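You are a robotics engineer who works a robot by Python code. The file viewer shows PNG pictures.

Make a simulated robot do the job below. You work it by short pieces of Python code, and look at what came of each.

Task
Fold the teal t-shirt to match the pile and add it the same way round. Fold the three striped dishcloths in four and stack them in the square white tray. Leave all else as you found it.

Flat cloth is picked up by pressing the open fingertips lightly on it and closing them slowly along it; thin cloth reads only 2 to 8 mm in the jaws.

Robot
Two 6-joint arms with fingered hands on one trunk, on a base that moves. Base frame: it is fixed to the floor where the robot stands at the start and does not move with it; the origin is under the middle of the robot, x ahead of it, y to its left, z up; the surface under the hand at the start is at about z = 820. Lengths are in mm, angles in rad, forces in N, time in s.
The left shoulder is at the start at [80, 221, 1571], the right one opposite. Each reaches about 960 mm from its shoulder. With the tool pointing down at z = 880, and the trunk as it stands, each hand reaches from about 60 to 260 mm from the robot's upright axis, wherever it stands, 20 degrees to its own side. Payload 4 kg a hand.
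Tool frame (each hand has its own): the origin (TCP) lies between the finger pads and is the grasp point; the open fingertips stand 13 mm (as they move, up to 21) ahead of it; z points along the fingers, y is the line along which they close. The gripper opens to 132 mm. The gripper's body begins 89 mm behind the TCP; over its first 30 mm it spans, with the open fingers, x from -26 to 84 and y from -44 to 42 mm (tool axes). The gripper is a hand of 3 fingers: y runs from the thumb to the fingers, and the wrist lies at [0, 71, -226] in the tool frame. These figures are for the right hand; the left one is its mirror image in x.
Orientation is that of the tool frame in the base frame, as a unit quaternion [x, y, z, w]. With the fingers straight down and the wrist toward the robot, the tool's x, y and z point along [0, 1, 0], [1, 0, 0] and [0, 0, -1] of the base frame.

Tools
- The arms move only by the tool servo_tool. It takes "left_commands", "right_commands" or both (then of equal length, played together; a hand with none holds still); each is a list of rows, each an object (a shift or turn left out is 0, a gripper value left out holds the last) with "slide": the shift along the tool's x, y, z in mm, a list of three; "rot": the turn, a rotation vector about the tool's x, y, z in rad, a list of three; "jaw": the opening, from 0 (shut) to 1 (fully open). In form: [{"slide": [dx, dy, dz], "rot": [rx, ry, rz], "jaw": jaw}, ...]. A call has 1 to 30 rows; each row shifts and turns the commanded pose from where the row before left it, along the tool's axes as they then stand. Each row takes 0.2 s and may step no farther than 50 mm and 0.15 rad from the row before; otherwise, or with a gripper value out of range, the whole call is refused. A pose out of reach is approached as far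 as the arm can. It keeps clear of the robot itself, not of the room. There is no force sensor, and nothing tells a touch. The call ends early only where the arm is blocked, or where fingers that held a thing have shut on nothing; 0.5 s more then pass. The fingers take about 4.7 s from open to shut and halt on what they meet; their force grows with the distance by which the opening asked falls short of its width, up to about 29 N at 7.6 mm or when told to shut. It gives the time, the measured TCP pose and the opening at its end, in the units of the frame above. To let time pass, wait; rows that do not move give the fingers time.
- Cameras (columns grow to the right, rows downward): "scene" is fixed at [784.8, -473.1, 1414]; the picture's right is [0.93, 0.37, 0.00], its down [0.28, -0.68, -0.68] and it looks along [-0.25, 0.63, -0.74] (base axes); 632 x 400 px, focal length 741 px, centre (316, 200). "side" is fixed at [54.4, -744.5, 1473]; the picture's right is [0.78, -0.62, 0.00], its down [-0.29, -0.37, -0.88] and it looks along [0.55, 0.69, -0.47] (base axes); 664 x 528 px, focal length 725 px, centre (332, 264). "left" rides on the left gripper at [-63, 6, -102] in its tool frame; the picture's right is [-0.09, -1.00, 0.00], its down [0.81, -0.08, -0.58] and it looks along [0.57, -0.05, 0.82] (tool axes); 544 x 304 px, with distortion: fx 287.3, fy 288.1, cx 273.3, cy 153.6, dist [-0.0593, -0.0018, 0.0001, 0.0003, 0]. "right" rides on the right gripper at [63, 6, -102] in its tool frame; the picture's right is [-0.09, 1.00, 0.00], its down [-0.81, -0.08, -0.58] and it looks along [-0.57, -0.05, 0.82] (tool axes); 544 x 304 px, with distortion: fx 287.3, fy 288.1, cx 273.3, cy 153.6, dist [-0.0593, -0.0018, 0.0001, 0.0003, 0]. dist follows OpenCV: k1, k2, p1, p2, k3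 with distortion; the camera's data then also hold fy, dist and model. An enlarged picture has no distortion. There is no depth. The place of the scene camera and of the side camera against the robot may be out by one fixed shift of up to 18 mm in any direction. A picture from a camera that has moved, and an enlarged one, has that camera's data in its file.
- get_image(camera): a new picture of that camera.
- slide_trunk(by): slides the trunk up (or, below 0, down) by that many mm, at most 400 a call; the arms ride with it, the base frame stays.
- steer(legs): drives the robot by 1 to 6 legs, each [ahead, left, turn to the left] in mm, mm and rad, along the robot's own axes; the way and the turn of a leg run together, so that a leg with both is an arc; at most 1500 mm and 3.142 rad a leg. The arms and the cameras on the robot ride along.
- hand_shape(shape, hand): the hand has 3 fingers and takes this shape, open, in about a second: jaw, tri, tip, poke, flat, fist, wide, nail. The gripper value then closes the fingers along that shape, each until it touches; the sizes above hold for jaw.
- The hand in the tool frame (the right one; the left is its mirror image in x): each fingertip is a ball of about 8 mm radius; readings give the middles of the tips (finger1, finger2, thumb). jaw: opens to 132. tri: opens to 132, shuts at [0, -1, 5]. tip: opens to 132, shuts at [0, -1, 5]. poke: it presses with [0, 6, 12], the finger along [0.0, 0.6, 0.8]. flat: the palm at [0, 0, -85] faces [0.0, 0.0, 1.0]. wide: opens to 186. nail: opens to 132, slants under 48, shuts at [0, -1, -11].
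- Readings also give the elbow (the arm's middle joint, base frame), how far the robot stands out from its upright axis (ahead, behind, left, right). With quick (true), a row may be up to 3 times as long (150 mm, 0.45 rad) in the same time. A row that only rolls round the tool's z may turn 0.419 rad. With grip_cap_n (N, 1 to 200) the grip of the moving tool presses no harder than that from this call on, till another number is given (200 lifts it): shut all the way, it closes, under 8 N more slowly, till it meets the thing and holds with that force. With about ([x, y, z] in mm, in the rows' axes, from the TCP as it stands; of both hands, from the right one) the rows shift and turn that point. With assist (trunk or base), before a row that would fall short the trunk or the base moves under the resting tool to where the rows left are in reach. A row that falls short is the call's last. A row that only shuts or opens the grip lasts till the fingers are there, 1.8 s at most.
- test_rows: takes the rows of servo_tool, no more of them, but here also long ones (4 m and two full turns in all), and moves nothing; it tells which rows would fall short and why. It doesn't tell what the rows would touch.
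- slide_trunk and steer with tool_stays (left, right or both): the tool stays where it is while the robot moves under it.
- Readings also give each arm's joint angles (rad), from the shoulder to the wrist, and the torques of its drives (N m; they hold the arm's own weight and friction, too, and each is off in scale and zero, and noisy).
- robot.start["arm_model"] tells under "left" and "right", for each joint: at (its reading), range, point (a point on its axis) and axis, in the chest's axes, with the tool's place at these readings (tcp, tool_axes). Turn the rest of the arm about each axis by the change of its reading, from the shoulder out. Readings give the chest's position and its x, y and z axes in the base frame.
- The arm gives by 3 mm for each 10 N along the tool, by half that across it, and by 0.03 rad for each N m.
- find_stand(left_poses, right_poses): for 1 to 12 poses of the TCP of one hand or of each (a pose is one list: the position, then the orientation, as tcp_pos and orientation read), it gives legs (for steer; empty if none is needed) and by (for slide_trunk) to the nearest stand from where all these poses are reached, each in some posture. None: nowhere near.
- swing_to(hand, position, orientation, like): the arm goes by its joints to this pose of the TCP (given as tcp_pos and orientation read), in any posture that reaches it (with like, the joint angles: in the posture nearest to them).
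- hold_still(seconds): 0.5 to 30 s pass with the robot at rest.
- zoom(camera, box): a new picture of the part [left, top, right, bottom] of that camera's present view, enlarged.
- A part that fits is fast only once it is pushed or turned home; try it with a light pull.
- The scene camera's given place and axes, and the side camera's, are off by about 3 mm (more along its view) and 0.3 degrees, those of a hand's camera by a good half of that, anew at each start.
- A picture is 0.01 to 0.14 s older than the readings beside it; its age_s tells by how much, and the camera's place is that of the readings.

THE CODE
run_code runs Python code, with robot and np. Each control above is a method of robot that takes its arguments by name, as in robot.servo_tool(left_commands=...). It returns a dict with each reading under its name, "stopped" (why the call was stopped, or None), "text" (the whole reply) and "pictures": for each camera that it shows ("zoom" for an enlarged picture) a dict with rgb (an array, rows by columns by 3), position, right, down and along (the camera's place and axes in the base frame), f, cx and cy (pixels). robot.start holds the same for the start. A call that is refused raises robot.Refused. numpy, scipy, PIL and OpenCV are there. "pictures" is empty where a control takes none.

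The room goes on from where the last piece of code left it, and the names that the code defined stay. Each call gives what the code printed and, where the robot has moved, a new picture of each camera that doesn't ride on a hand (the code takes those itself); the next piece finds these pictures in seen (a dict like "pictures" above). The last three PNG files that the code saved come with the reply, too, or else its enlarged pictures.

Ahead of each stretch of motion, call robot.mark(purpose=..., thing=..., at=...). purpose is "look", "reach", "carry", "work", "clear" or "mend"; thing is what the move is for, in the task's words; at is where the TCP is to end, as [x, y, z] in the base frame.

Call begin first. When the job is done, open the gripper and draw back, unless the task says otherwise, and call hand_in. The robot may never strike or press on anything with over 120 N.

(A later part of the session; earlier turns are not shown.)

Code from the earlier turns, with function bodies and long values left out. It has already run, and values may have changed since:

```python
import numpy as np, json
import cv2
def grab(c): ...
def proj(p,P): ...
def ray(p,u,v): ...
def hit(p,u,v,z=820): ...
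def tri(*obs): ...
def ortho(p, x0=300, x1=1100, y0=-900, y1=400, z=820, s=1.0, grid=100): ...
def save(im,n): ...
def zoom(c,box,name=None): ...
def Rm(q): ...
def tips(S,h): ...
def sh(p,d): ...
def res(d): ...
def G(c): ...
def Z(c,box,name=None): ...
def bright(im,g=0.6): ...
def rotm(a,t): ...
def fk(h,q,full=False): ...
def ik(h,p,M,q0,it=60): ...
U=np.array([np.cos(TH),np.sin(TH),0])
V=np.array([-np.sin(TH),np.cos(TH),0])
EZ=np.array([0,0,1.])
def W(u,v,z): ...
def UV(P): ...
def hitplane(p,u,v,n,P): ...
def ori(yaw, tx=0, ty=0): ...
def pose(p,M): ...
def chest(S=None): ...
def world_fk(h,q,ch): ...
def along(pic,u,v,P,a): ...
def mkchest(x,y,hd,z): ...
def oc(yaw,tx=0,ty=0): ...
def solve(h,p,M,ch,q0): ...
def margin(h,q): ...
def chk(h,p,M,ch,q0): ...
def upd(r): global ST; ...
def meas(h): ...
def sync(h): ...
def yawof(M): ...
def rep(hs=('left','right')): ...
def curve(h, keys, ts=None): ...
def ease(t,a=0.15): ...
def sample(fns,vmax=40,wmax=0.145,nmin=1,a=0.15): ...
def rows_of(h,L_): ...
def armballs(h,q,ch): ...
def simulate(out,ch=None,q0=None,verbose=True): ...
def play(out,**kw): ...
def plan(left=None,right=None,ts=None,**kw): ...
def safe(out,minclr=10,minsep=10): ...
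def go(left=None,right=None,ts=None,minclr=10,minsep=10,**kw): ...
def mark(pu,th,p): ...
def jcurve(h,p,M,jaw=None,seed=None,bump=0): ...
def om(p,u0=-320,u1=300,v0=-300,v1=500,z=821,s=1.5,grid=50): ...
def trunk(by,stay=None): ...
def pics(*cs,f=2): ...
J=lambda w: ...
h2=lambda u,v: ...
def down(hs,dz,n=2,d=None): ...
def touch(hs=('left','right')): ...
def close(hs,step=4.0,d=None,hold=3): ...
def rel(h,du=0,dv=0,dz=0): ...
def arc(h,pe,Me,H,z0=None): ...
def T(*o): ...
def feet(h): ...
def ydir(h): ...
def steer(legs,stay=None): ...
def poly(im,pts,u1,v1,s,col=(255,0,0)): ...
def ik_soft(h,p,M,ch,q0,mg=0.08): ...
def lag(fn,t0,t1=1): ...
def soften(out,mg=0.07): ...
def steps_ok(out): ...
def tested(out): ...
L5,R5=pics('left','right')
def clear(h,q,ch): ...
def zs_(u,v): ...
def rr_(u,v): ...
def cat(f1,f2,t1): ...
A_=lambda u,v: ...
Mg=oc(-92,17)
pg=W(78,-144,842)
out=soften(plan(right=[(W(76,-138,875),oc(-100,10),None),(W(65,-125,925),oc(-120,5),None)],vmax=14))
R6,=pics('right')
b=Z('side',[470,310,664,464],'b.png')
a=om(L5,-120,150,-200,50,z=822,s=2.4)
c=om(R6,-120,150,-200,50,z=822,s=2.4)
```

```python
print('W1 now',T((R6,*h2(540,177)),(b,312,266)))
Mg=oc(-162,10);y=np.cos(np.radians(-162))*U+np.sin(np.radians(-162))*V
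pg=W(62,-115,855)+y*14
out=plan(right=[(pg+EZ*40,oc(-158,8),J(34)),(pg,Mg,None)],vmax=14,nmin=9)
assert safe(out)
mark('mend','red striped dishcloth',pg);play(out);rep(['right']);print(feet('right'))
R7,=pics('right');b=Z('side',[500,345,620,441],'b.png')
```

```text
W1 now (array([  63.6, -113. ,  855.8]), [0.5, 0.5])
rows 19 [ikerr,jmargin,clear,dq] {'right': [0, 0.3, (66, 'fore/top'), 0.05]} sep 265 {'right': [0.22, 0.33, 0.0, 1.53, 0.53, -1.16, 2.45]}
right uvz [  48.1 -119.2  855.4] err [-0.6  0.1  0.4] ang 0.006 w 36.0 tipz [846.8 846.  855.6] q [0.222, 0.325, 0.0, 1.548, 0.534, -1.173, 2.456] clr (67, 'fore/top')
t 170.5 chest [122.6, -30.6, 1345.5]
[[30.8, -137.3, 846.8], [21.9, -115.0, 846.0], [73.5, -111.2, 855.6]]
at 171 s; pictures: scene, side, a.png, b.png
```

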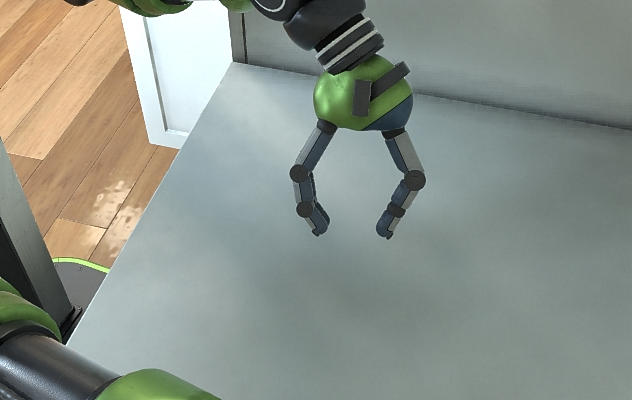

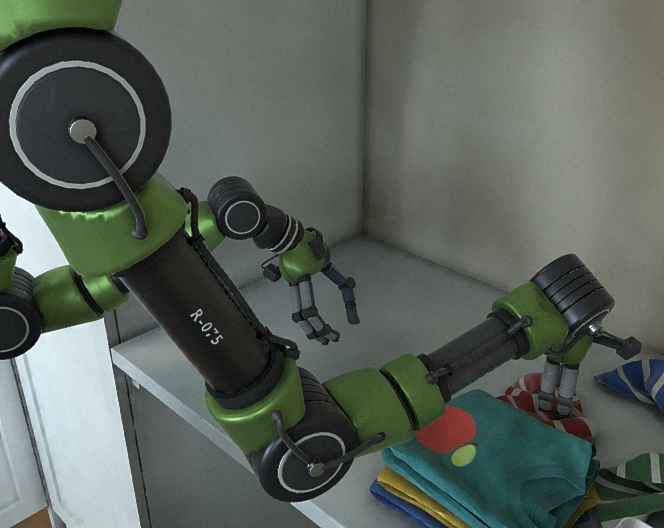

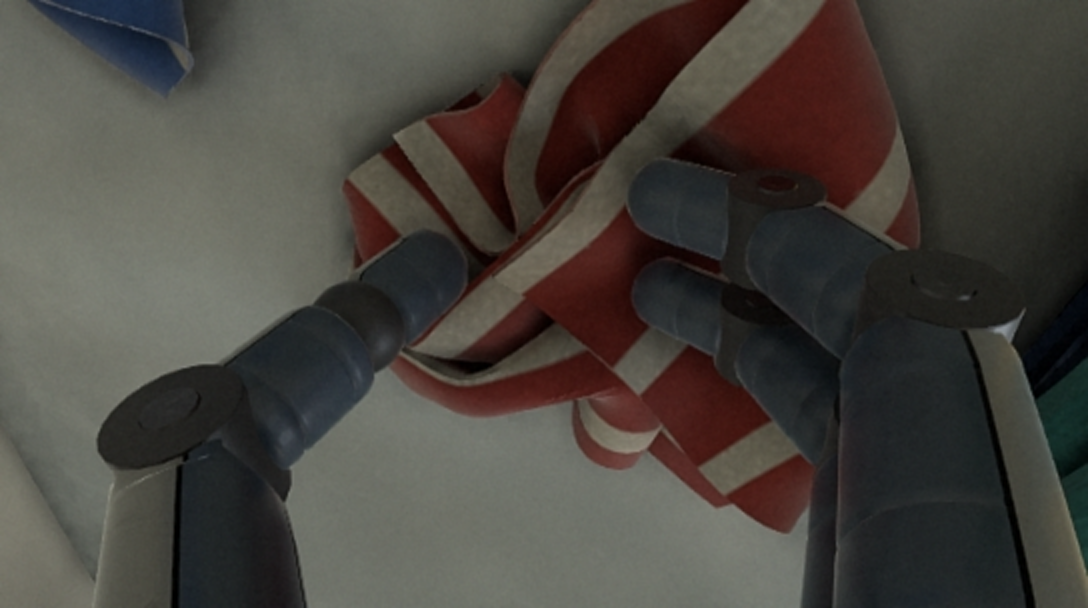

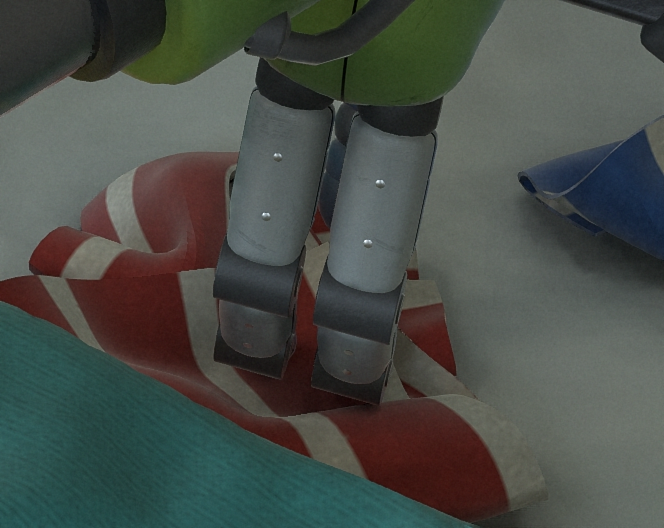

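```python
go(right=[(rel('right',0,0,-11),oc(-162,2),None)],vmax=6)
close(['right'],step=4,d={'right':-EZ*4},hold=2);touch(['right'])
mark('carry','red striped dishcloth',W(50,-100,930))
go(right=[(W(50,-115,880),None,None),(W(50,-95,935),oc(-160,5),None)],vmax=16);rep(['right'])
R7,L7=pics('right','left');b=Z('side',[470,310,664,464],'c.png')
```

```text
rows 2 [ikerr,jmargin,clear,dq] {'right': [0, 0.5, (71, 'fore/top'), 0.07]} sep 258 {'right': [0.19, 0.4, 0.0, 1.43, 0.43, -1.23, 2.5]}
right cmdz 840.0 z 841.8 err [-0.5  0.1  1.8] tips [[12.2, 10.0, 2.9], [-12.1, 9.5, 3.2], [0.2, -8.6, 0.1]] w 13.8 tq [0.4, 15.93, -1.05, 5.09, 0.4, 0.1, -0.15]
rows 8 [ikerr,jmargin,clear,dq] {'right': [0, 0.41, (76, 'fore/top'), 0.04]} sep 252 {'right': [0.16, 0.43, 0.0, 1.65, 0.43, -1.41, 2.59]}
right uvz [ 49.4 -94.9 935.3] err [-0.6 -0.   0.3] ang 0.008 w 13.4 tipz [931.4 931.4 936. ] q [0.161, 0.421, 0.0, 1.67, 0.44, -1.422, 2.602] clr (79, 'elbow/top')
t 175.9 chest [122.7, -30.6, 1345.5]
at 176 s; pictures: scene, side, a.png, b.png, c.png
```

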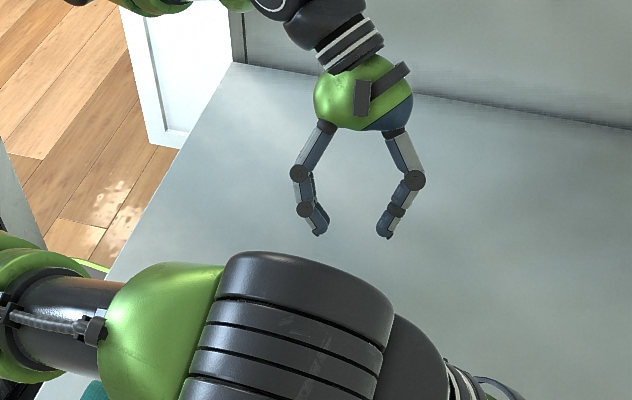

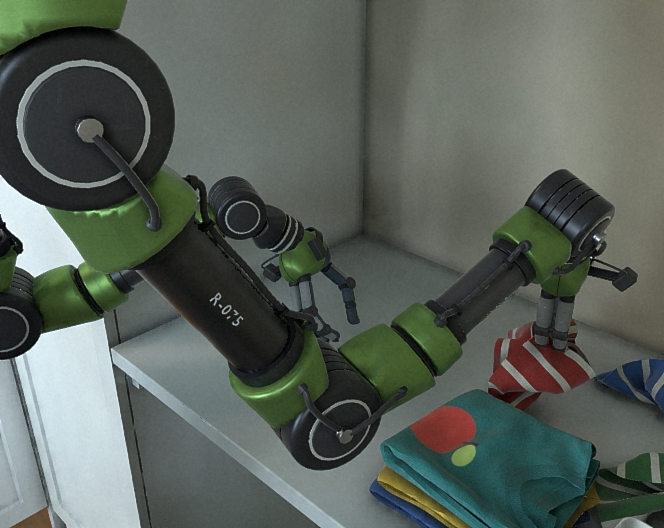

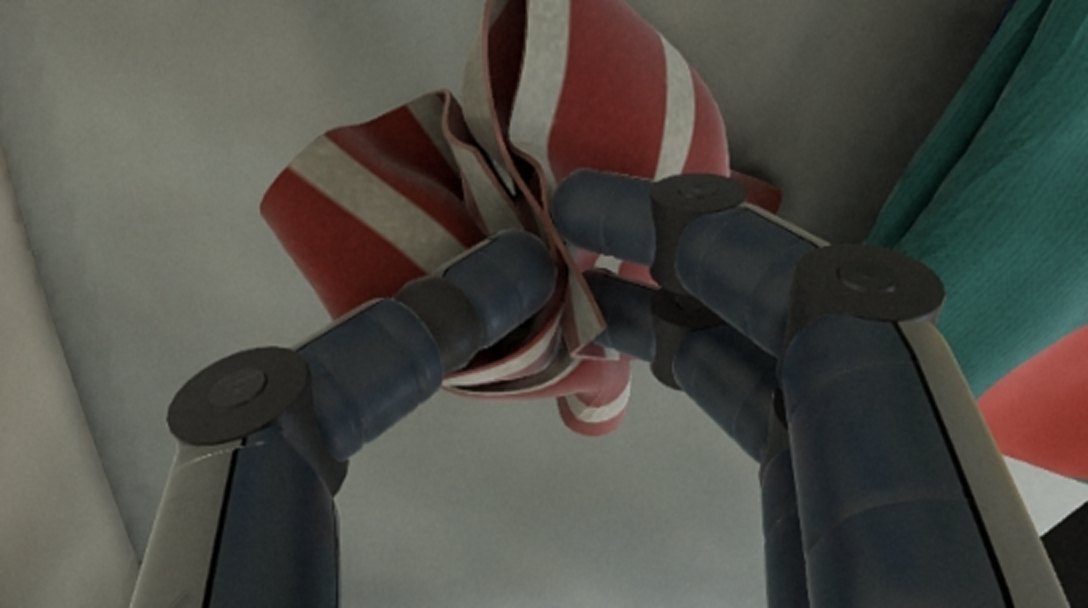

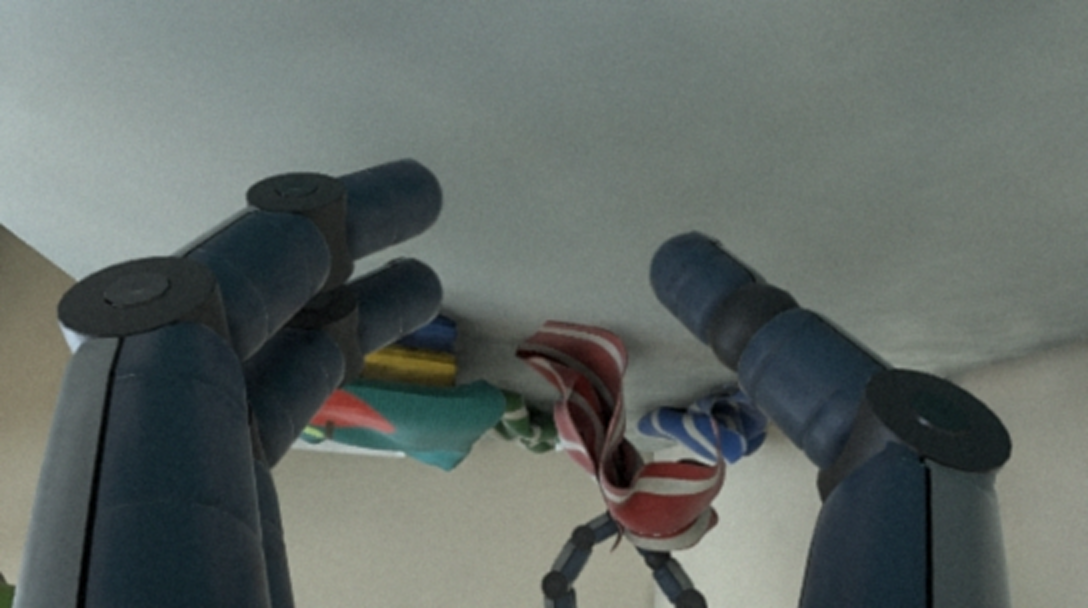

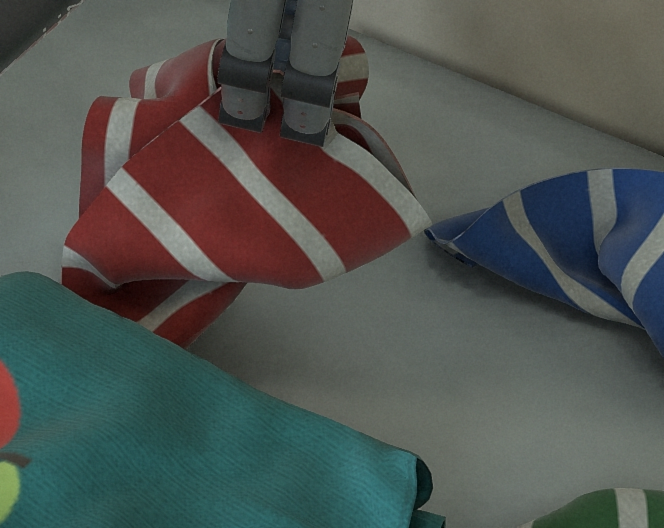

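```python
mark('carry','red striped dishcloth',W(-20,30,1130))
trunk(165)
go(right=[(W(-20,30,1130),oc(-155,5),None)],left=[(W(-45,190,985),oc(-172,0,45),None)],vmax=22)
robot.hold_still(seconds=1.0);rep()
L7,=pics('left');sc=G('scene');sd=G('side')
save(cv2.resize(L7['rgb'][::-1,::-1],None,fx=2,fy=2,interpolation=cv2.INTER_CUBIC),'a.png')
```

```text
rows 8 [ikerr,jmargin,clear,dq] {'left': [0, 0.52, (31, 'fore/left'), 0.05], 'right': [0, 0.23, (91, 'wrist/camera'), 0.06]} sep 173 {'left': [-0.21, -0.08, 0.0, 1.79, 0.29, -0.75, -2.48], 'right': [-0.07, 0.26, 0.0, 2.0, 0.34, -1.54, 2.77]}
left uvz [-45.  190.4 985. ] err [-0.1  0.4  0. ] ang 0.006 w 43.7 tipz [972.7 990.3 981.8] q [-0.209, -0.089, 0.0, 1.806, 0.284, -0.756, -2.478] clr (30, 'fore/left')
right uvz [ -19.7   30.3 1131. ] err [0.3 0.4 1. ] ang 0.004 w 12.1 tipz [1127.2 1127.  1131.7] q [-0.072, 0.257, 0.0, 2.019, 0.337, -1.548, 2.777] clr (194, 'wrist/camera')
t 180.8 chest [122.9, -30.1, 1510.4]
at 182 s; pictures: scene, side, a.png
```

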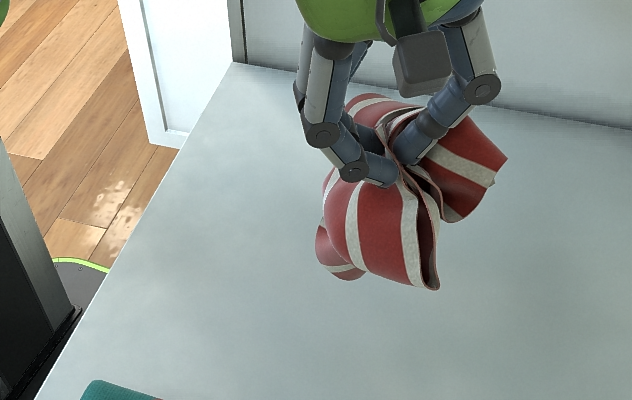

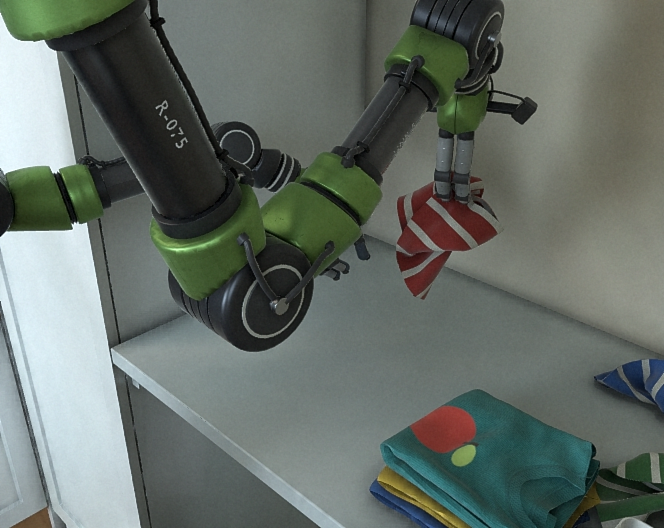

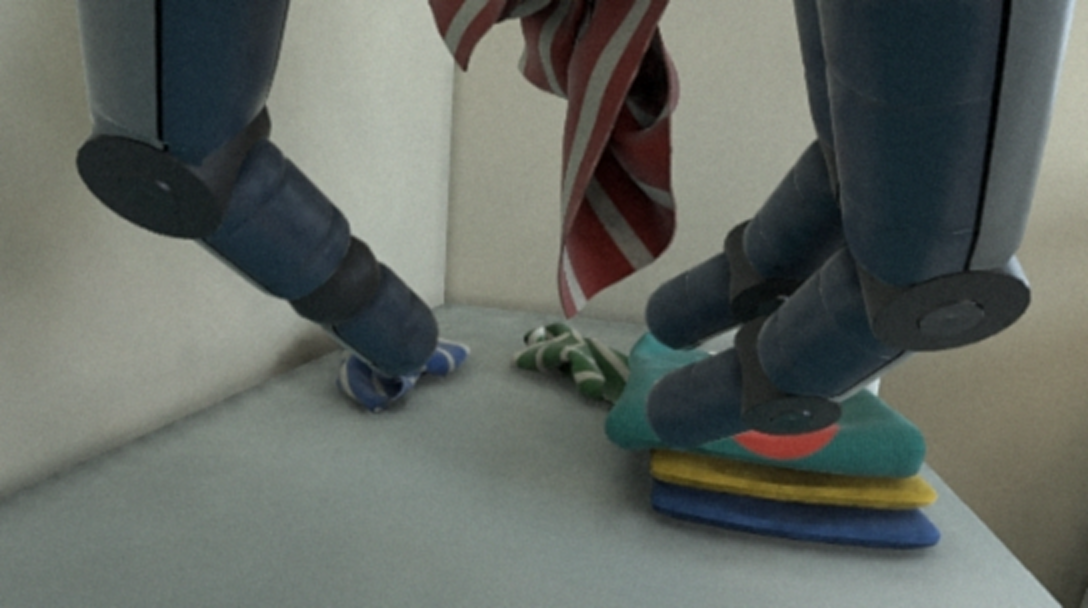

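```python
def flipz(c,box,name):
    p=Z(c,box);save(cv2.resize(p['rgb'][::-1,::-1],None,fx=2,fy=2,interpolation=cv2.INTER_CUBIC),name);return p
def F(p,u,v):
    H,Wd=p['rgb'].shape[:2];return (p,Wd-1-(u/2-.25),H-1-(v/2-.25))
a=flipz('left',[110,130,410,304],'a.png');b=Z('side',[360,175,530,310],'b.png')
```

```text
at 182 s; pictures: a.png, b.png
```

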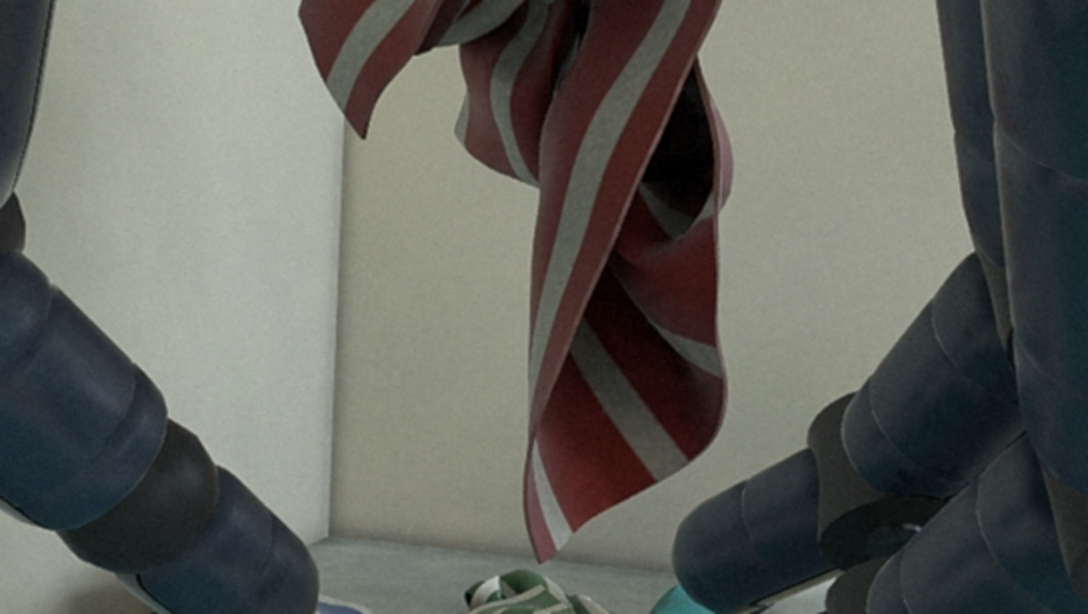

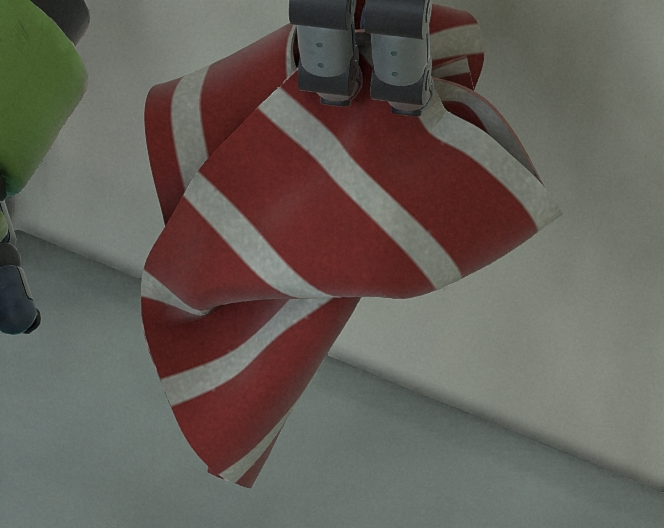

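```python
print('R1',T(F(a,540,563),(b,251,487)))
print('s6a',T(F(a,557,550),(b,236,484)),'s6b',T(F(a,574,532),(b,220,477)))
print('s5a',T(F(a,657,482),(b,171,406)),'s5b',T(F(a,690,462),(b,160,378)))
print('s4',T(F(a,722,378),(b,141,296)),T(F(a,720,346),(b,143,270)))
def epi(o,p,zs):
    org,d=ray(*o);return [(z,proj(p,org+d*t).round().tolist(),UV(org+d*t).round().tolist()) for z,t in zs]
for px in [(527,480),(533,420)]:
    org,d=ray(*F(a,*px))
    print(px,[(UV(org+d*t).round().tolist(),proj(b,org+d*t).round().tolist()) for t in (220,240,260,280,300)])
```

```text
R1 (array([-30.8,  63.3, 962.9]), [2.1, 2.1])
s6a (array([-35.9,  65.8, 966.3]), [1.0, 1.0]) s6b (array([-40.7,  68.8, 971. ]), [0.0, 0.0])
s5a (array([-55.8,  84.3, 992.7]), [7.0, 7.0]) s5b (array([ -60.5,   87.9, 1000.9]), [10.4, 10.4])
s4 (array([ -62.8,   97.8, 1024.3]), [15.7, 15.7]) (array([ -61.4,   98.3, 1032. ]), [17.0, 17.0])
(527, 480) [([-32.0, 90.0, 986.0], [191.0, 412.0]), ([-28.0, 71.0, 983.0], [239.0, 433.0]), ([-25.0, 51.0, 981.0], [288.0, 455.0]), ([-22.0, 32.0, 978.0], [339.0, 478.0]), ([-19.0, 12.0, 976.0], [390.0, 501.0])]
(533, 420) [([-32.0, 89.0, 999.0], [195.0, 380.0]), ([-28.0, 69.0, 998.0], [244.0, 399.0]), ([-25.0, 50.0, 996.0], [295.0, 418.0]), ([-22.0, 30.0, 995.0], [346.0, 437.0]), ([-19.0, 10.0, 994.0], [398.0, 457.0])]
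at 182 s; pictures: none, as the robot has not moved
```

```python
Mg=oc(-135,0,72);C0=W(-37,65.5,984);pg=C0-Mg[:,2]*3
out=plan(left=[(pg-Mg[:,2]*65,Mg,J(44))],vmax=25)
assert safe(out) and tested(out)
mark('reach','red striped dishcloth',pg);play(out);rep(['left'])
L8=G('left');b=Z('side',[330,190,500,325],'b.png')
im=cv2.resize(L8['rgb'],None,fx=2,fy=2,interpolation=cv2.INTER_CUBIC)
for P_,col in [(C0,(255,255,0)),(W(-30.8,63.3,962.9),(0,255,255))]:
    q=proj(L8,P_)*2+.5;cv2.circle(im,(int(q[0]),int(q[1])),5,col,1)
save(im[::-1,::-1].copy(),'a.png')
```

```text
rows 7 [ikerr,jmargin,clear,dq] {'left': [0, 0.63, (34, 'fore/left'), 0.5]} sep 118 {'left': [-0.79, -0.2, 0.0, 1.7, -1.31, -0.86, -0.33]}
left uvz [ -83.3  112.1 1005.8] err [-0.6  0.8  0.8] ang 0.003 w 43.6 tipz [ 992.4 1015.6 1004.6] q [-0.799, -0.206, 0.0, 1.714, -1.312, -0.867, -0.33] clr (103, 'fore/left')
t 183.8 chest [122.4, -30.3, 1510.4]
at 184 s; pictures: scene, side, b.png, a.png
```

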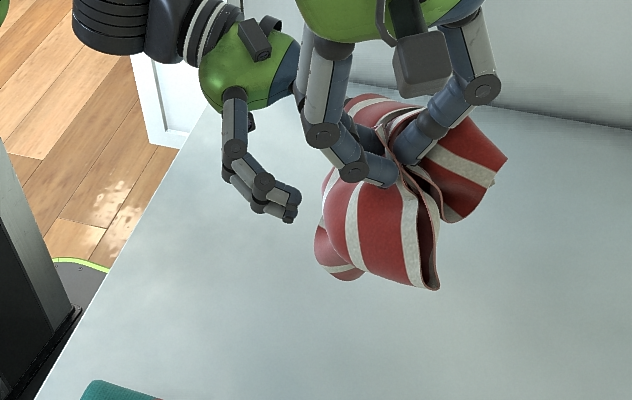

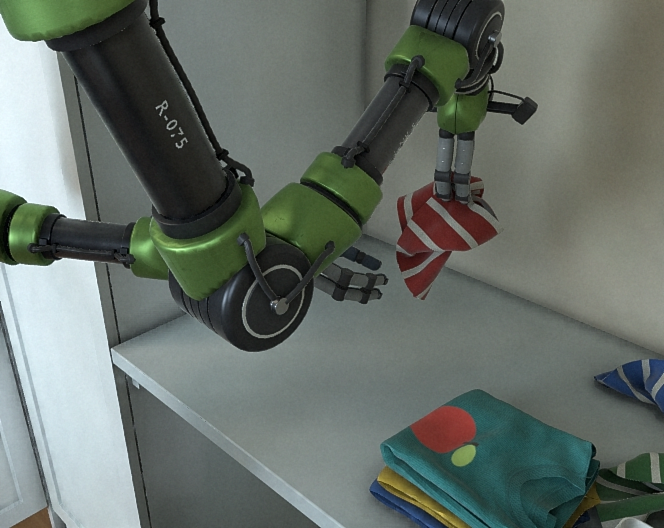

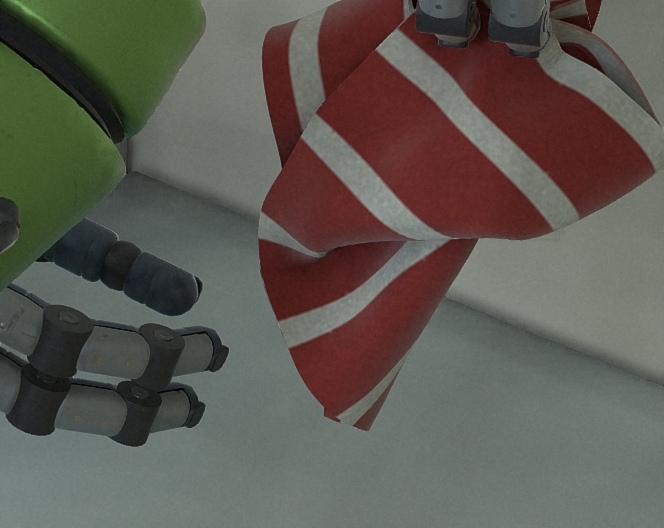

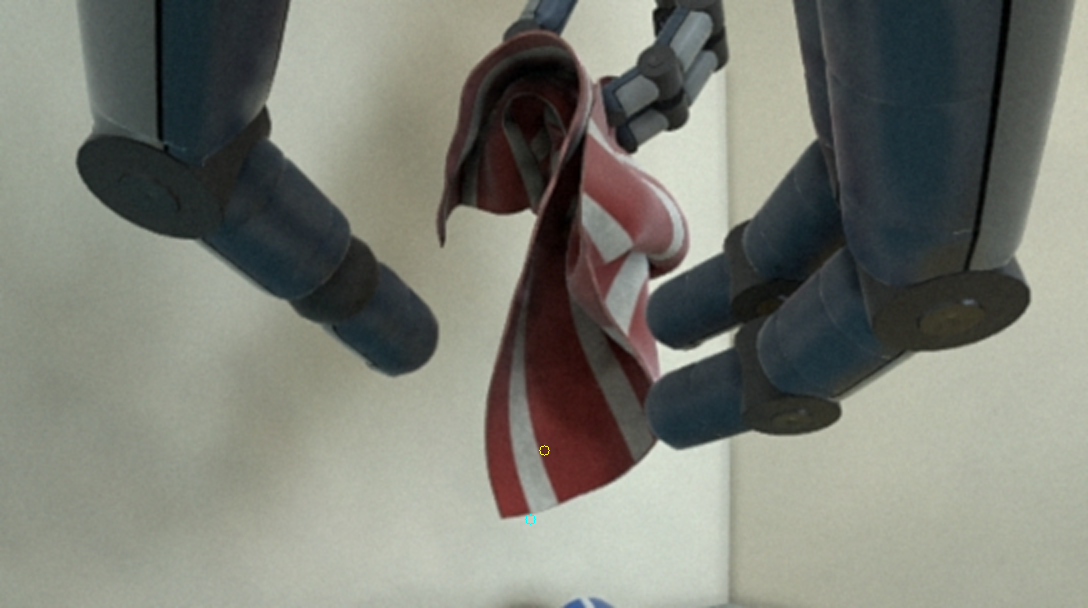

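```python
for n,pa,pb in [('R1',(540,563),(500,519)),('s6a',(557,550),(531,513)),('s6b',(574,532),(558,503)),('s5a',(657,482),(637,463)),('s5b',(690,462),(657,440))]:
    print(n,T(F(a,*pa),F(L8,*pb)))
print('R1 side',T(F(L8,500,519),(b,368,431)),T(F(L8,531,513),(b,353,425)),T(F(L8,558,503),(b,337,420)))
def curve3(pa_list,pb_list,A,B):
    # match points of one traced edge to the other view's traced edge by ray distance
    pb=np.array(pb_list,float);tt=np.linspace(0,len(pb)-1,200);PB=np.stack([np.interp(tt,np.arange(len(pb)),pb[:,i]) for i in(0,1)],1)
    out=[]
    for pa in pa_list:
        best=min(((sum(e),X) for X,e in(tri(A(*pa),B(*q)) for q in PB)),key=lambda t:t[0]);out.append((UV(best[1]).round().tolist(),round(best[0],1)))
    return out
print('red edge',curve3([(487,460),(487,400),(505,330),(540,210)],[(540,563),(526,510),(526,470),(545,410),(590,300),(640,180),(700,50)],lambda u,v:F(L8,u,v),lambda u,v:F(a,u,v)))
```

```text
R1 (array([-34.1,  77.5, 963.6]), [0.6, 0.6])
s6a (array([-36.7,  68.1, 965.6]), [0.4, 0.4])
s6b (array([-39.6,  59.9, 969. ]), [0.5, 0.5])
s5a (array([-58.9,  46.6, 982.5]), [0.3, 0.3])
s5b (array([-66.8,  48.1, 989. ]), [0.1, 0.1])
R1 side (array([-23.3,  67.8, 960.6]), [1.5, 1.5]) (array([-34.3,  66.5, 965.7]), [0.8, 0.8]) (array([-44.3,  66.1, 970.6]), [2.0, 2.0])
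red edge [([-30.0, 82.0, 979.0], 0.0), ([-33.0, 86.0, 996.0], 0.0), ([-39.0, 87.0, 1017.0], 0.4), ([-51.0, 88.0, 1052.0], 0.4)]
at 184 s; pictures: none, as the robot has not moved
```

```python
Mg=oc(-182,0,62);C0=W(-33,68,984);pg=C0-Mg[:,2]*3
out=plan(left=[(W(-55,122,1005),oc(-168,0,64),None),(pg-Mg[:,2]*35,Mg,None),(pg,Mg,None)],vmax=16,wmax=0.09)
assert safe(out) and tested(out)
mark('reach','red striped dishcloth',pg);play(out);rep(['left'])
L8=G('left');save(cv2.resize(L8['rgb'][::-1,::-1],None,fx=2,fy=2,interpolation=cv2.INTER_CUBIC),'a.png');b=Z('side',[350,210,500,330],'b.png')
```

```text
rows 15 [ikerr,jmargin,clear,dq] {'left': [0, 0.18, (38, 'fore/left'), 0.41]} sep 105 {'left': [-0.33, 0.1, 0.0, 1.44, 0.83, -0.51, -2.81]}
left uvz [-33.3  71.  985.2] err [-0.4  0.3 -0.2] ang 0.004 w 43.6 tipz [971.9 993.7 983.1] q [-0.33, 0.084, 0.0, 1.459, 0.82, -0.513, -2.798] clr (44, 'elbow/left')
t 187.4 chest [123.2, -30.3, 1510.4]
at 187 s; pictures: scene, side, a.png, b.png
```

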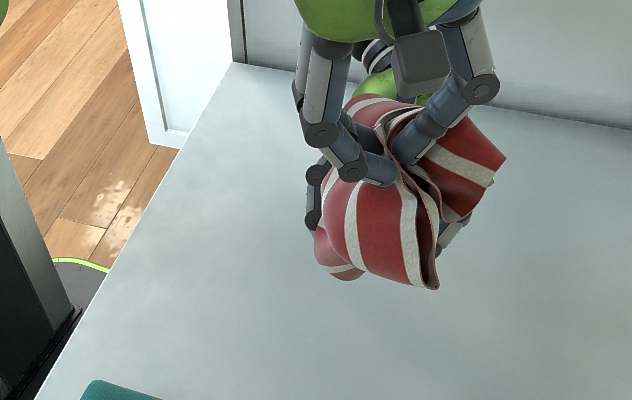

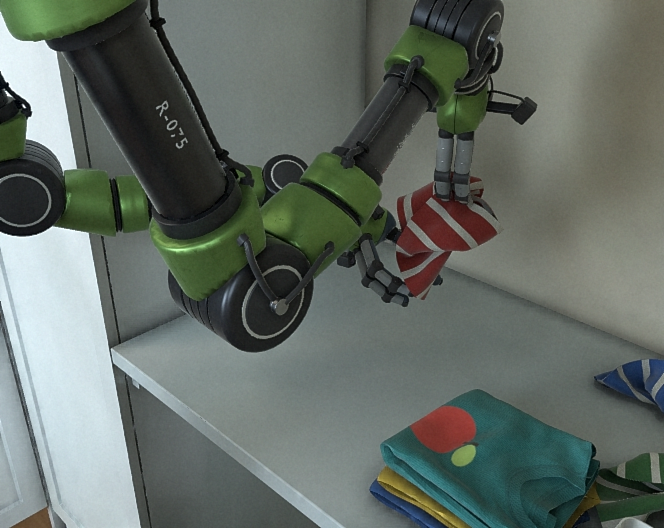

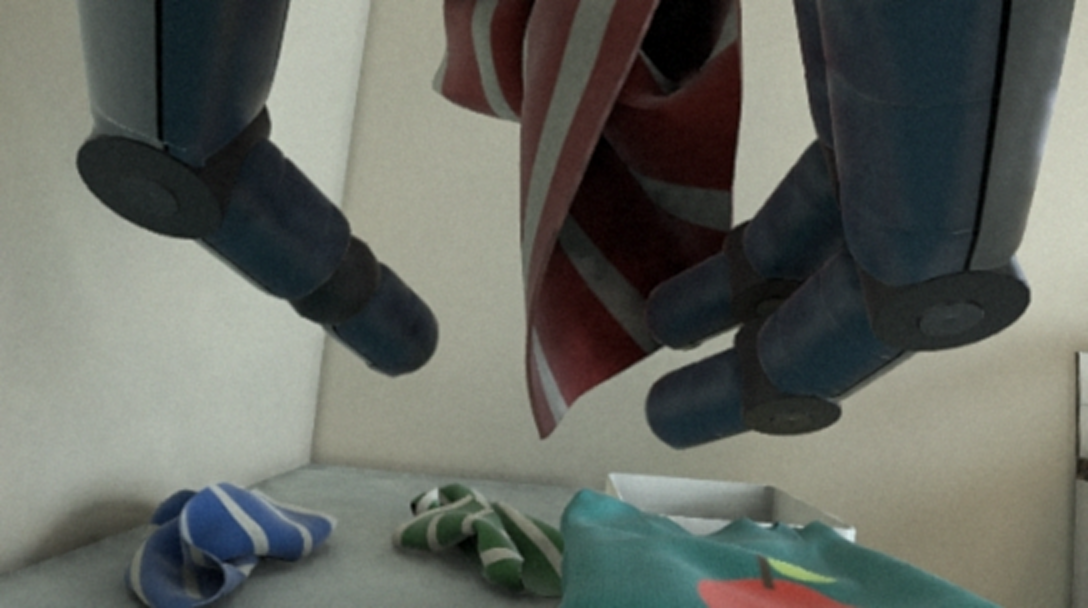

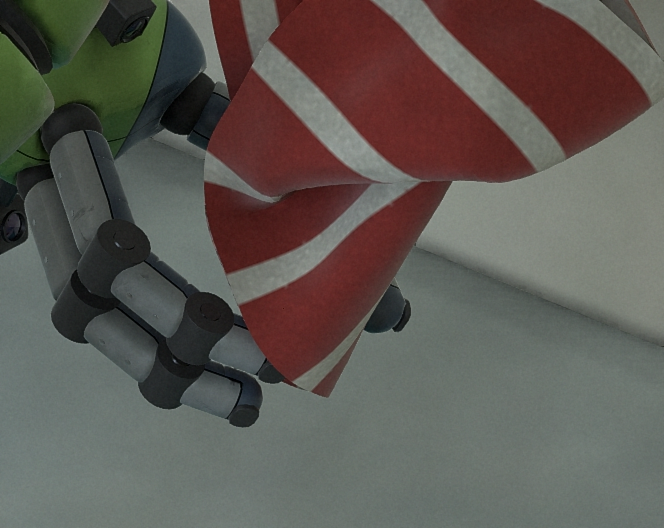

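```python
close(['left'],step=5.5,d={'left':EZ*2},hold=3);touch(['left'])
L8=G('left');save(cv2.resize(L8['rgb'][::-1,::-1],None,fx=2,fy=2,interpolation=cv2.INTER_CUBIC),'a.png');b=Z('side',[350,210,500,330],'b.png')
```

```text
left cmdz 987.4 z 987.7 err [-0.6  0.3  0.3] tips [[-12.0, 5.6, 6.4], [11.2, 3.8, 5.1], [-0.4, -6.1, 4.7]] w 0.0 tq [-1.43, 10.91, -1.1, 8.02, 0.35, 0.56, 0.23]
at 192 s; pictures: scene, side, a.png, b.png
```

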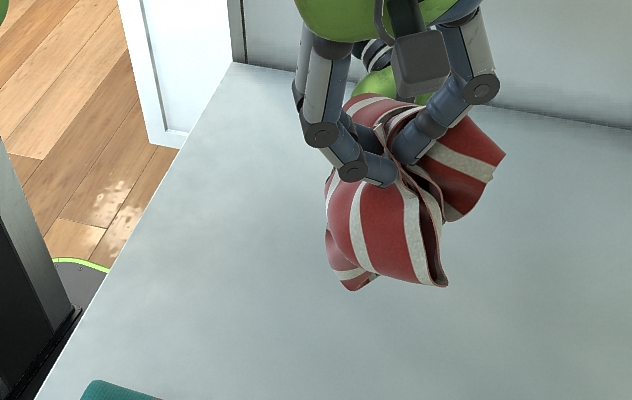

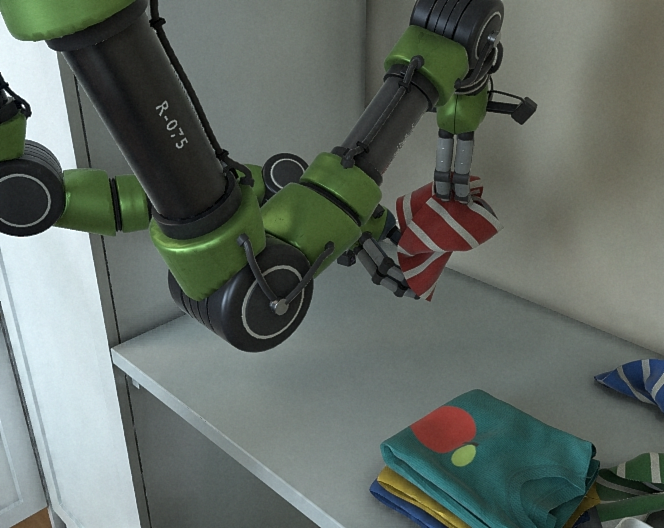

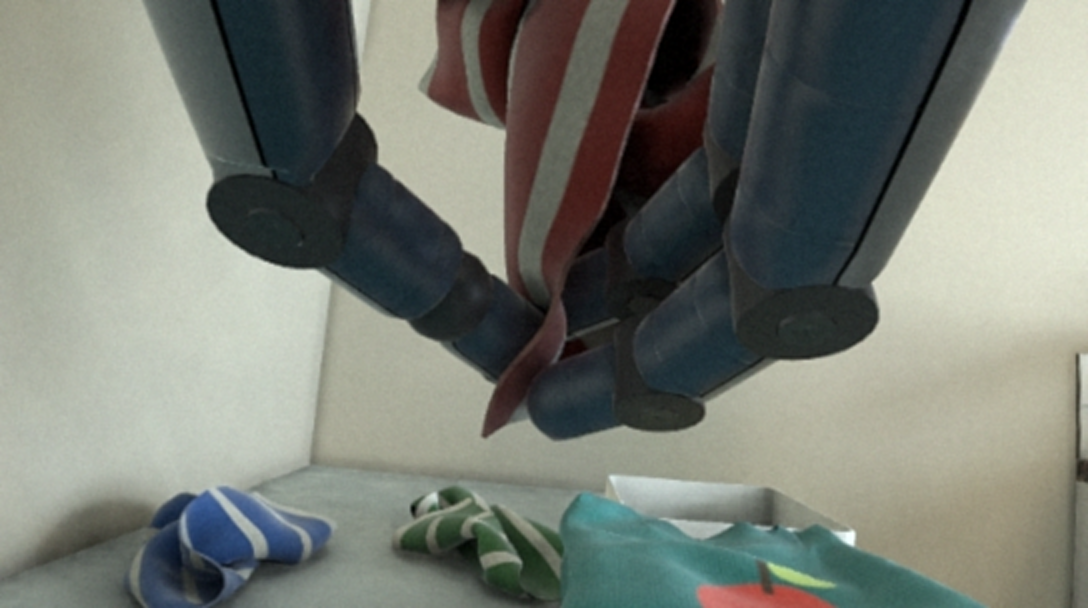

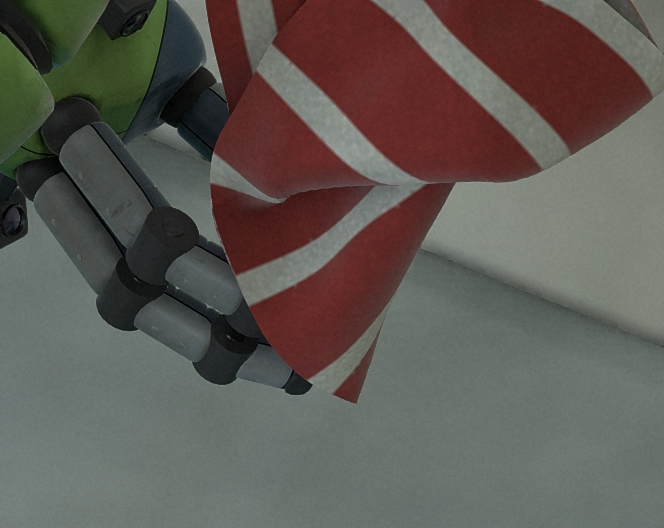

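```python
mark('work','red striped dishcloth',W(-70,180,1180))
out=plan(left=[(W(-45,135,1040),oc(-178,3,40),None),(W(-62,168,1115),oc(-172,8,15),None),(W(-70,180,1180),oc(-168,12,0),None)],
         right=[(W(-25,30,1125),oc(-155,5,-5),None),(W(-32,38,1105),oc(-156,5,-12),None),(W(-40,60,1090),oc(-158,5,-20),None)],ts=[.35,.7,1],vmax=22)
assert safe(out) and tested(out);play(out);rep()
sd=G('side');save(sd['rgb'],'c.png')
go(right=[(W(-42,50,1090),None,J(44))],nmin=7)
out=plan(right=[(W(-50,15,1050),oc(-160,0,-35),None),(W(-60,30,985),oc(-165,0,-52),None)],vmax=25)
assert safe(out) and tested(out);play(out);rep()
upd(robot.hold_still(seconds=1.5))
R8=G('right');save(cv2.resize(R8['rgb'][::-1,::-1],None,fx=2,fy=2,interpolation=cv2.INTER_CUBIC),'a.png')
```

```text
rows 14 [ikerr,jmargin,clear,dq] {'left': [0, 0.25, (44, 'elbow/left'), 0.18], 'right': [0, 0.11, (172, 'wrist/camera'), 0.03]} sep 87 {'left': [-0.68, 0.3, 0.0, 2.08, -0.74, -1.73, -2.51], 'right': [0.01, 0.22, 0.0, 1.88, 0.62, -1.49, 2.89]}
left uvz [ -70.2  180.3 1180.1] err [-0.2  0.3  0.1] ang 0.005 w 0.0 tipz [1172.7 1174.2 1176.8] q [-0.686, 0.298, 0.0, 2.093, -0.749, -1.738, -2.51] clr (65, 'elbow/left')
right uvz [ -40.3   60.2 1090.8] err [-0.3  0.1  0.8] ang 0.006 w 10.4 tipz [1083.1 1092.4 1092.4] q [0.014, 0.209, 0.0, 1.906, 0.618, -1.496, 2.894] clr (184, 'wrist/camera')
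t 195.3 chest [123.0, -30.8, 1510.4]
rows 7 [ikerr,jmargin,clear,dq] {'right': [0, 0.11, (175, 'wrist/camera'), 0.02]} sep 110 {'right': [0.04, 0.22, 0.0, 1.88, 0.63, -1.51, 2.87]}
rows 7 [ikerr,jmargin,clear,dq] {'right': [0, 0.14, (133, 'palm/top'), 0.1]} sep 130 {'right': [0.25, 0.25, 0.0, 1.33, 1.07, -1.42, 2.77]}
left uvz [ -70.4  179.8 1180.1] err [-0.4 -0.2  0.1] ang 0.003 w 0.0 tipz [1172.7 1174.2 1176.8] q [-0.688, 0.298, 0.0, 2.093, -0.747, -1.74, -2.51] clr (65, 'elbow/left')
right uvz [-60.5  30.1 985.7] err [-0.5  0.   0.7] ang 0.004 w 44.7 tipz [972.5 991.7 982.9] q [0.257, 0.239, 0.0, 1.358, 1.073, -1.422, 2.78] clr (136, 'palm/top')
t 200.1 chest [122.9, -31.2, 1510.4]
at 202 s; pictures: scene, side, c.png, a.png
```

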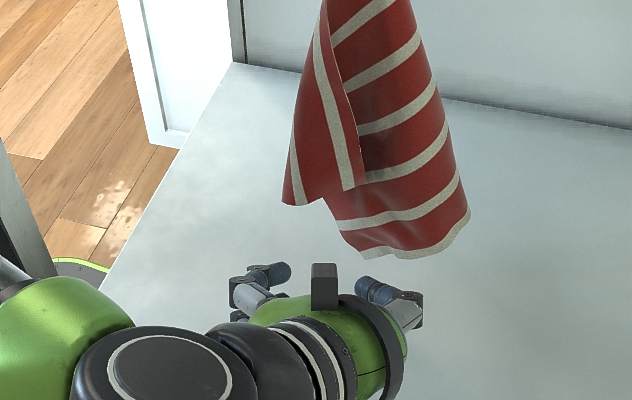

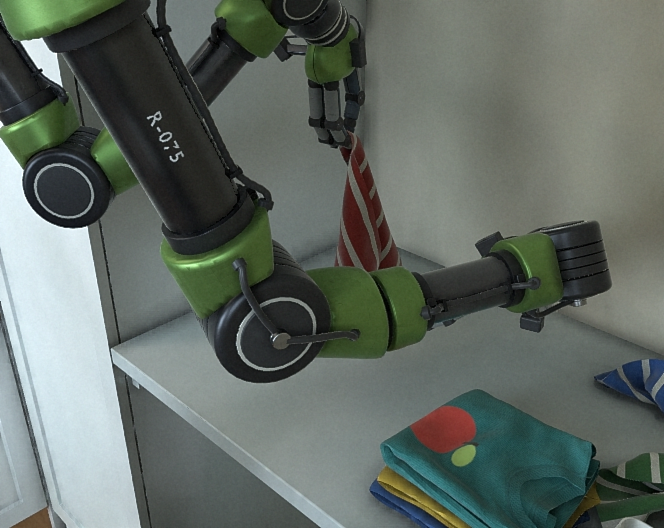

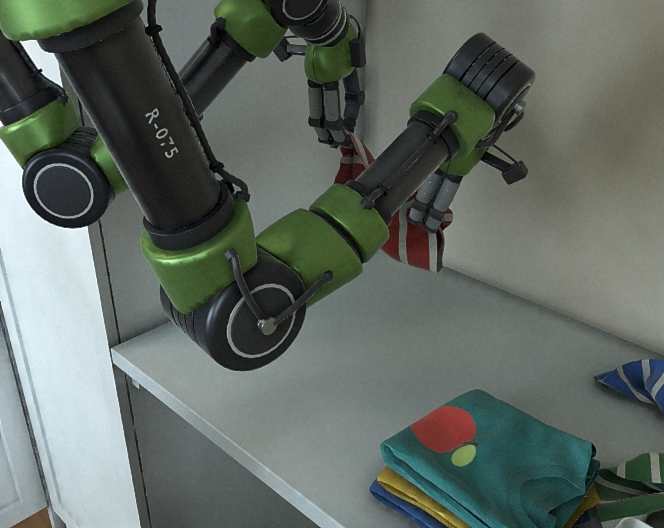

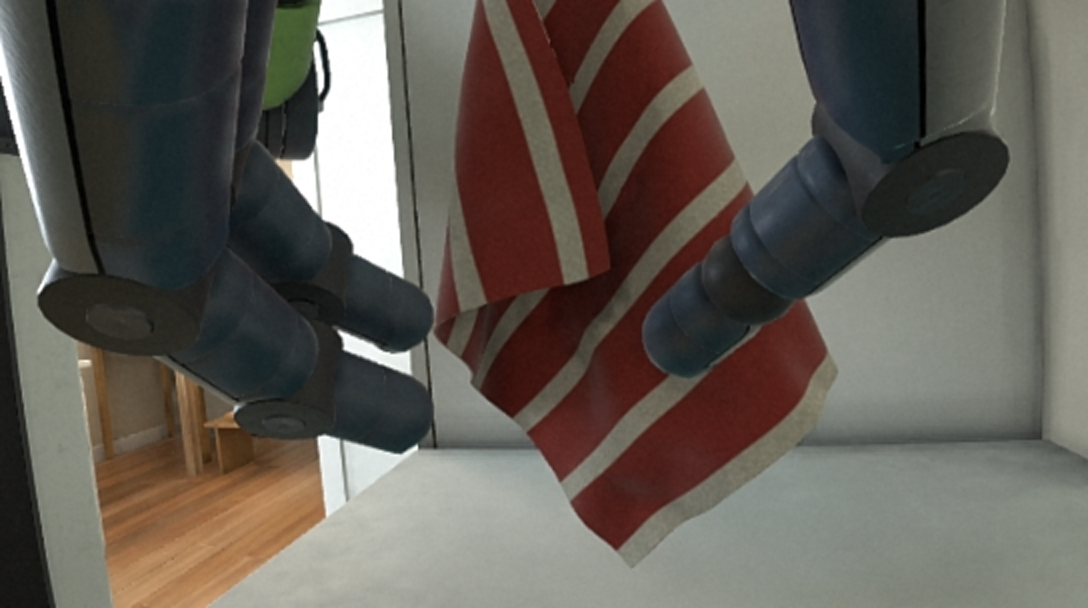

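```python
a=flipz('right',[140,110,400,256],'a.png');b=Z('scene',[260,80,450,200],'b.png')
```

```text
at 205 s; pictures: a.png, b.png
```

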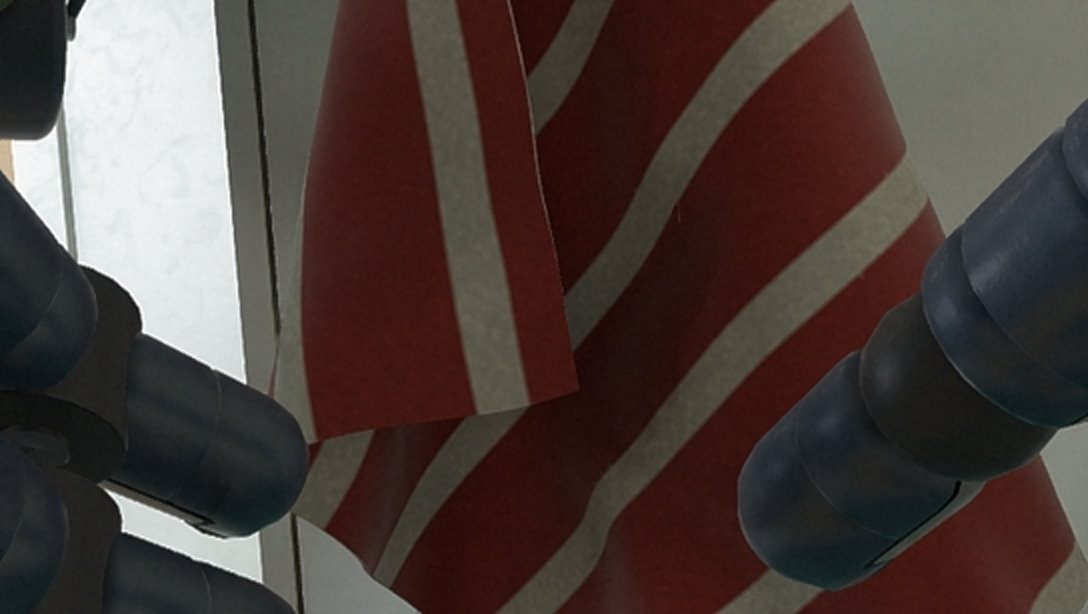

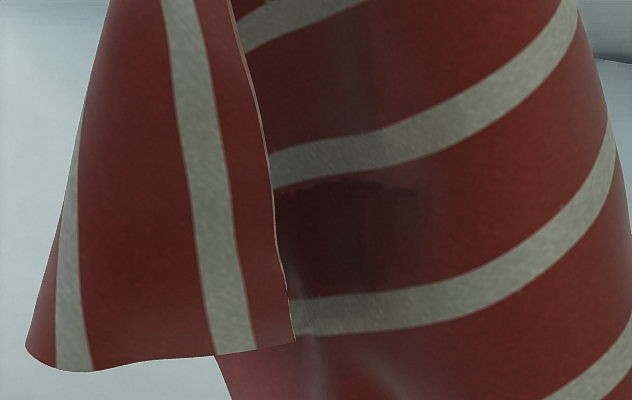

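```python
print('R2',T(F(a,579,388),(b,296,341)),T(F(a,528,405),(b,256,349)),T(F(a,476,415),(b,216,355)),T(F(a,315,442),(b,93,371)))
print('edge',curve3([(560,270),(540,170),(515,20)],[(296,341),(275,240),(265,150),(232,10)],lambda u,v:F(a,u,v),lambda u,v:(b,u,v)))
print('low',T(F(R8,633,568),(G('scene'),365,258)))
print('main',[UV(hitplane(a,*F(a,*q)[1:],V,W(0,v_,0))).round().tolist() for q in [(565,295)] for v_ in(170,190,210)], curve3([(600,255),(660,150),(740,310)],[(270,157),(380,132),(480,82),(560,0)],lambda u,v:F(a,u,v),lambda u,v:(b,u,v)))
import time
for i in range(4):
    p=G('scene');im=p['rgb'].astype(int);m=(im[...,0]-im[...,1]>50)&(np.arange(632)[None,:]>250);ys,xs=np.nonzero(m);print(xs.min(),xs.max(),ys.max(),xs.mean().round(1));time.sleep(0.2)
```

```text
R2 (array([-65.9, 128.3, 995.1]), [3.5, 3.5]) (array([-75. , 125.2, 992.7]), [3.5, 3.5]) (array([-84. , 121.4, 991.7]), [3.5, 3.5]) (array([-111.3,  110.4,  989.3]), [3.2, 3.2])
edge [([-76.0, 154.0, 1019.0], 0.0), ([-78.0, 152.0, 1040.0], 0.0), ([-79.0, 140.0, 1067.0], 0.0)]
low (array([-50.9, 158.7, 865.3]), [1.4, 1.4])
main [[-78.0, 170.0, 1015.0], [-81.0, 190.0, 1016.0], [-85.0, 210.0, 1018.0]] [([-69.0, 166.0, 1023.0], 0.2), ([-54.0, 153.0, 1041.0], 0.2), ([-41.0, 209.0, 1010.0], 0.0)]
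280 447 240 402.0
280 447 240 401.3
279 446 239 403.5
280 446 236 403.6
at 210 s; pictures: none, as the robot has not moved
```

```python
Mg=oc(-122,0,-50);C0=W(-80,136,1005)
out=plan(left=[(W(-50,180,1180),oc(-200,12,0),None)],right=[(C0-Mg[:,2]*70,Mg,J(34))],vmax=12,wmax=0.06)
assert safe(out) and tested(out)
mark('reach','red striped dishcloth',C0);play(out);rep()
time.sleep(2.5)
R8=G('right');sc=G('scene');sd=G('side')
save(cv2.resize(R8['rgb'][::-1,::-1],None,fx=2,fy=2,interpolation=cv2.INTER_CUBIC),'a.png');save(cv2.resize(sc['rgb'],None,fx=2,fy=2,interpolation=cv2.INTER_CUBIC),'b.png')
```

```text
rows 15 [ikerr,jmargin,clear,dq] {'left': [0, 0.06, (38, 'elbow/left'), 0.04], 'right': [0, 0.2, (154, 'cam/top'), 0.04]} sep 96 {'left': [-0.52, 0.25, 0.0, 2.16, -0.23, -1.52, -2.95], 'right': [-0.03, 0.65, 0.0, 0.91, 1.04, -1.81, 2.5]}
left uvz [ -50.5  180.4 1180.5] err [-0.5  0.3  0.5] ang 0.008 w 0.0 tipz [1173.  1174.7 1177.2] q [-0.525, 0.244, 0.0, 2.176, -0.234, -1.531, -2.941] clr (38, 'elbow/left')
right uvz [ -34.4  108.  1050.6] err [0.1 0.4 0.6] ang 0.004 w 34.9 tipz [1038.9 1056.9 1048.6] q [-0.026, 0.637, 0.0, 0.944, 1.042, -1.817, 2.517] clr (178, 'wrist/back')
t 216.5 chest [124.2, -30.5, 1510.4]
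at 219 s; pictures: scene, side, a.png, b.png
```

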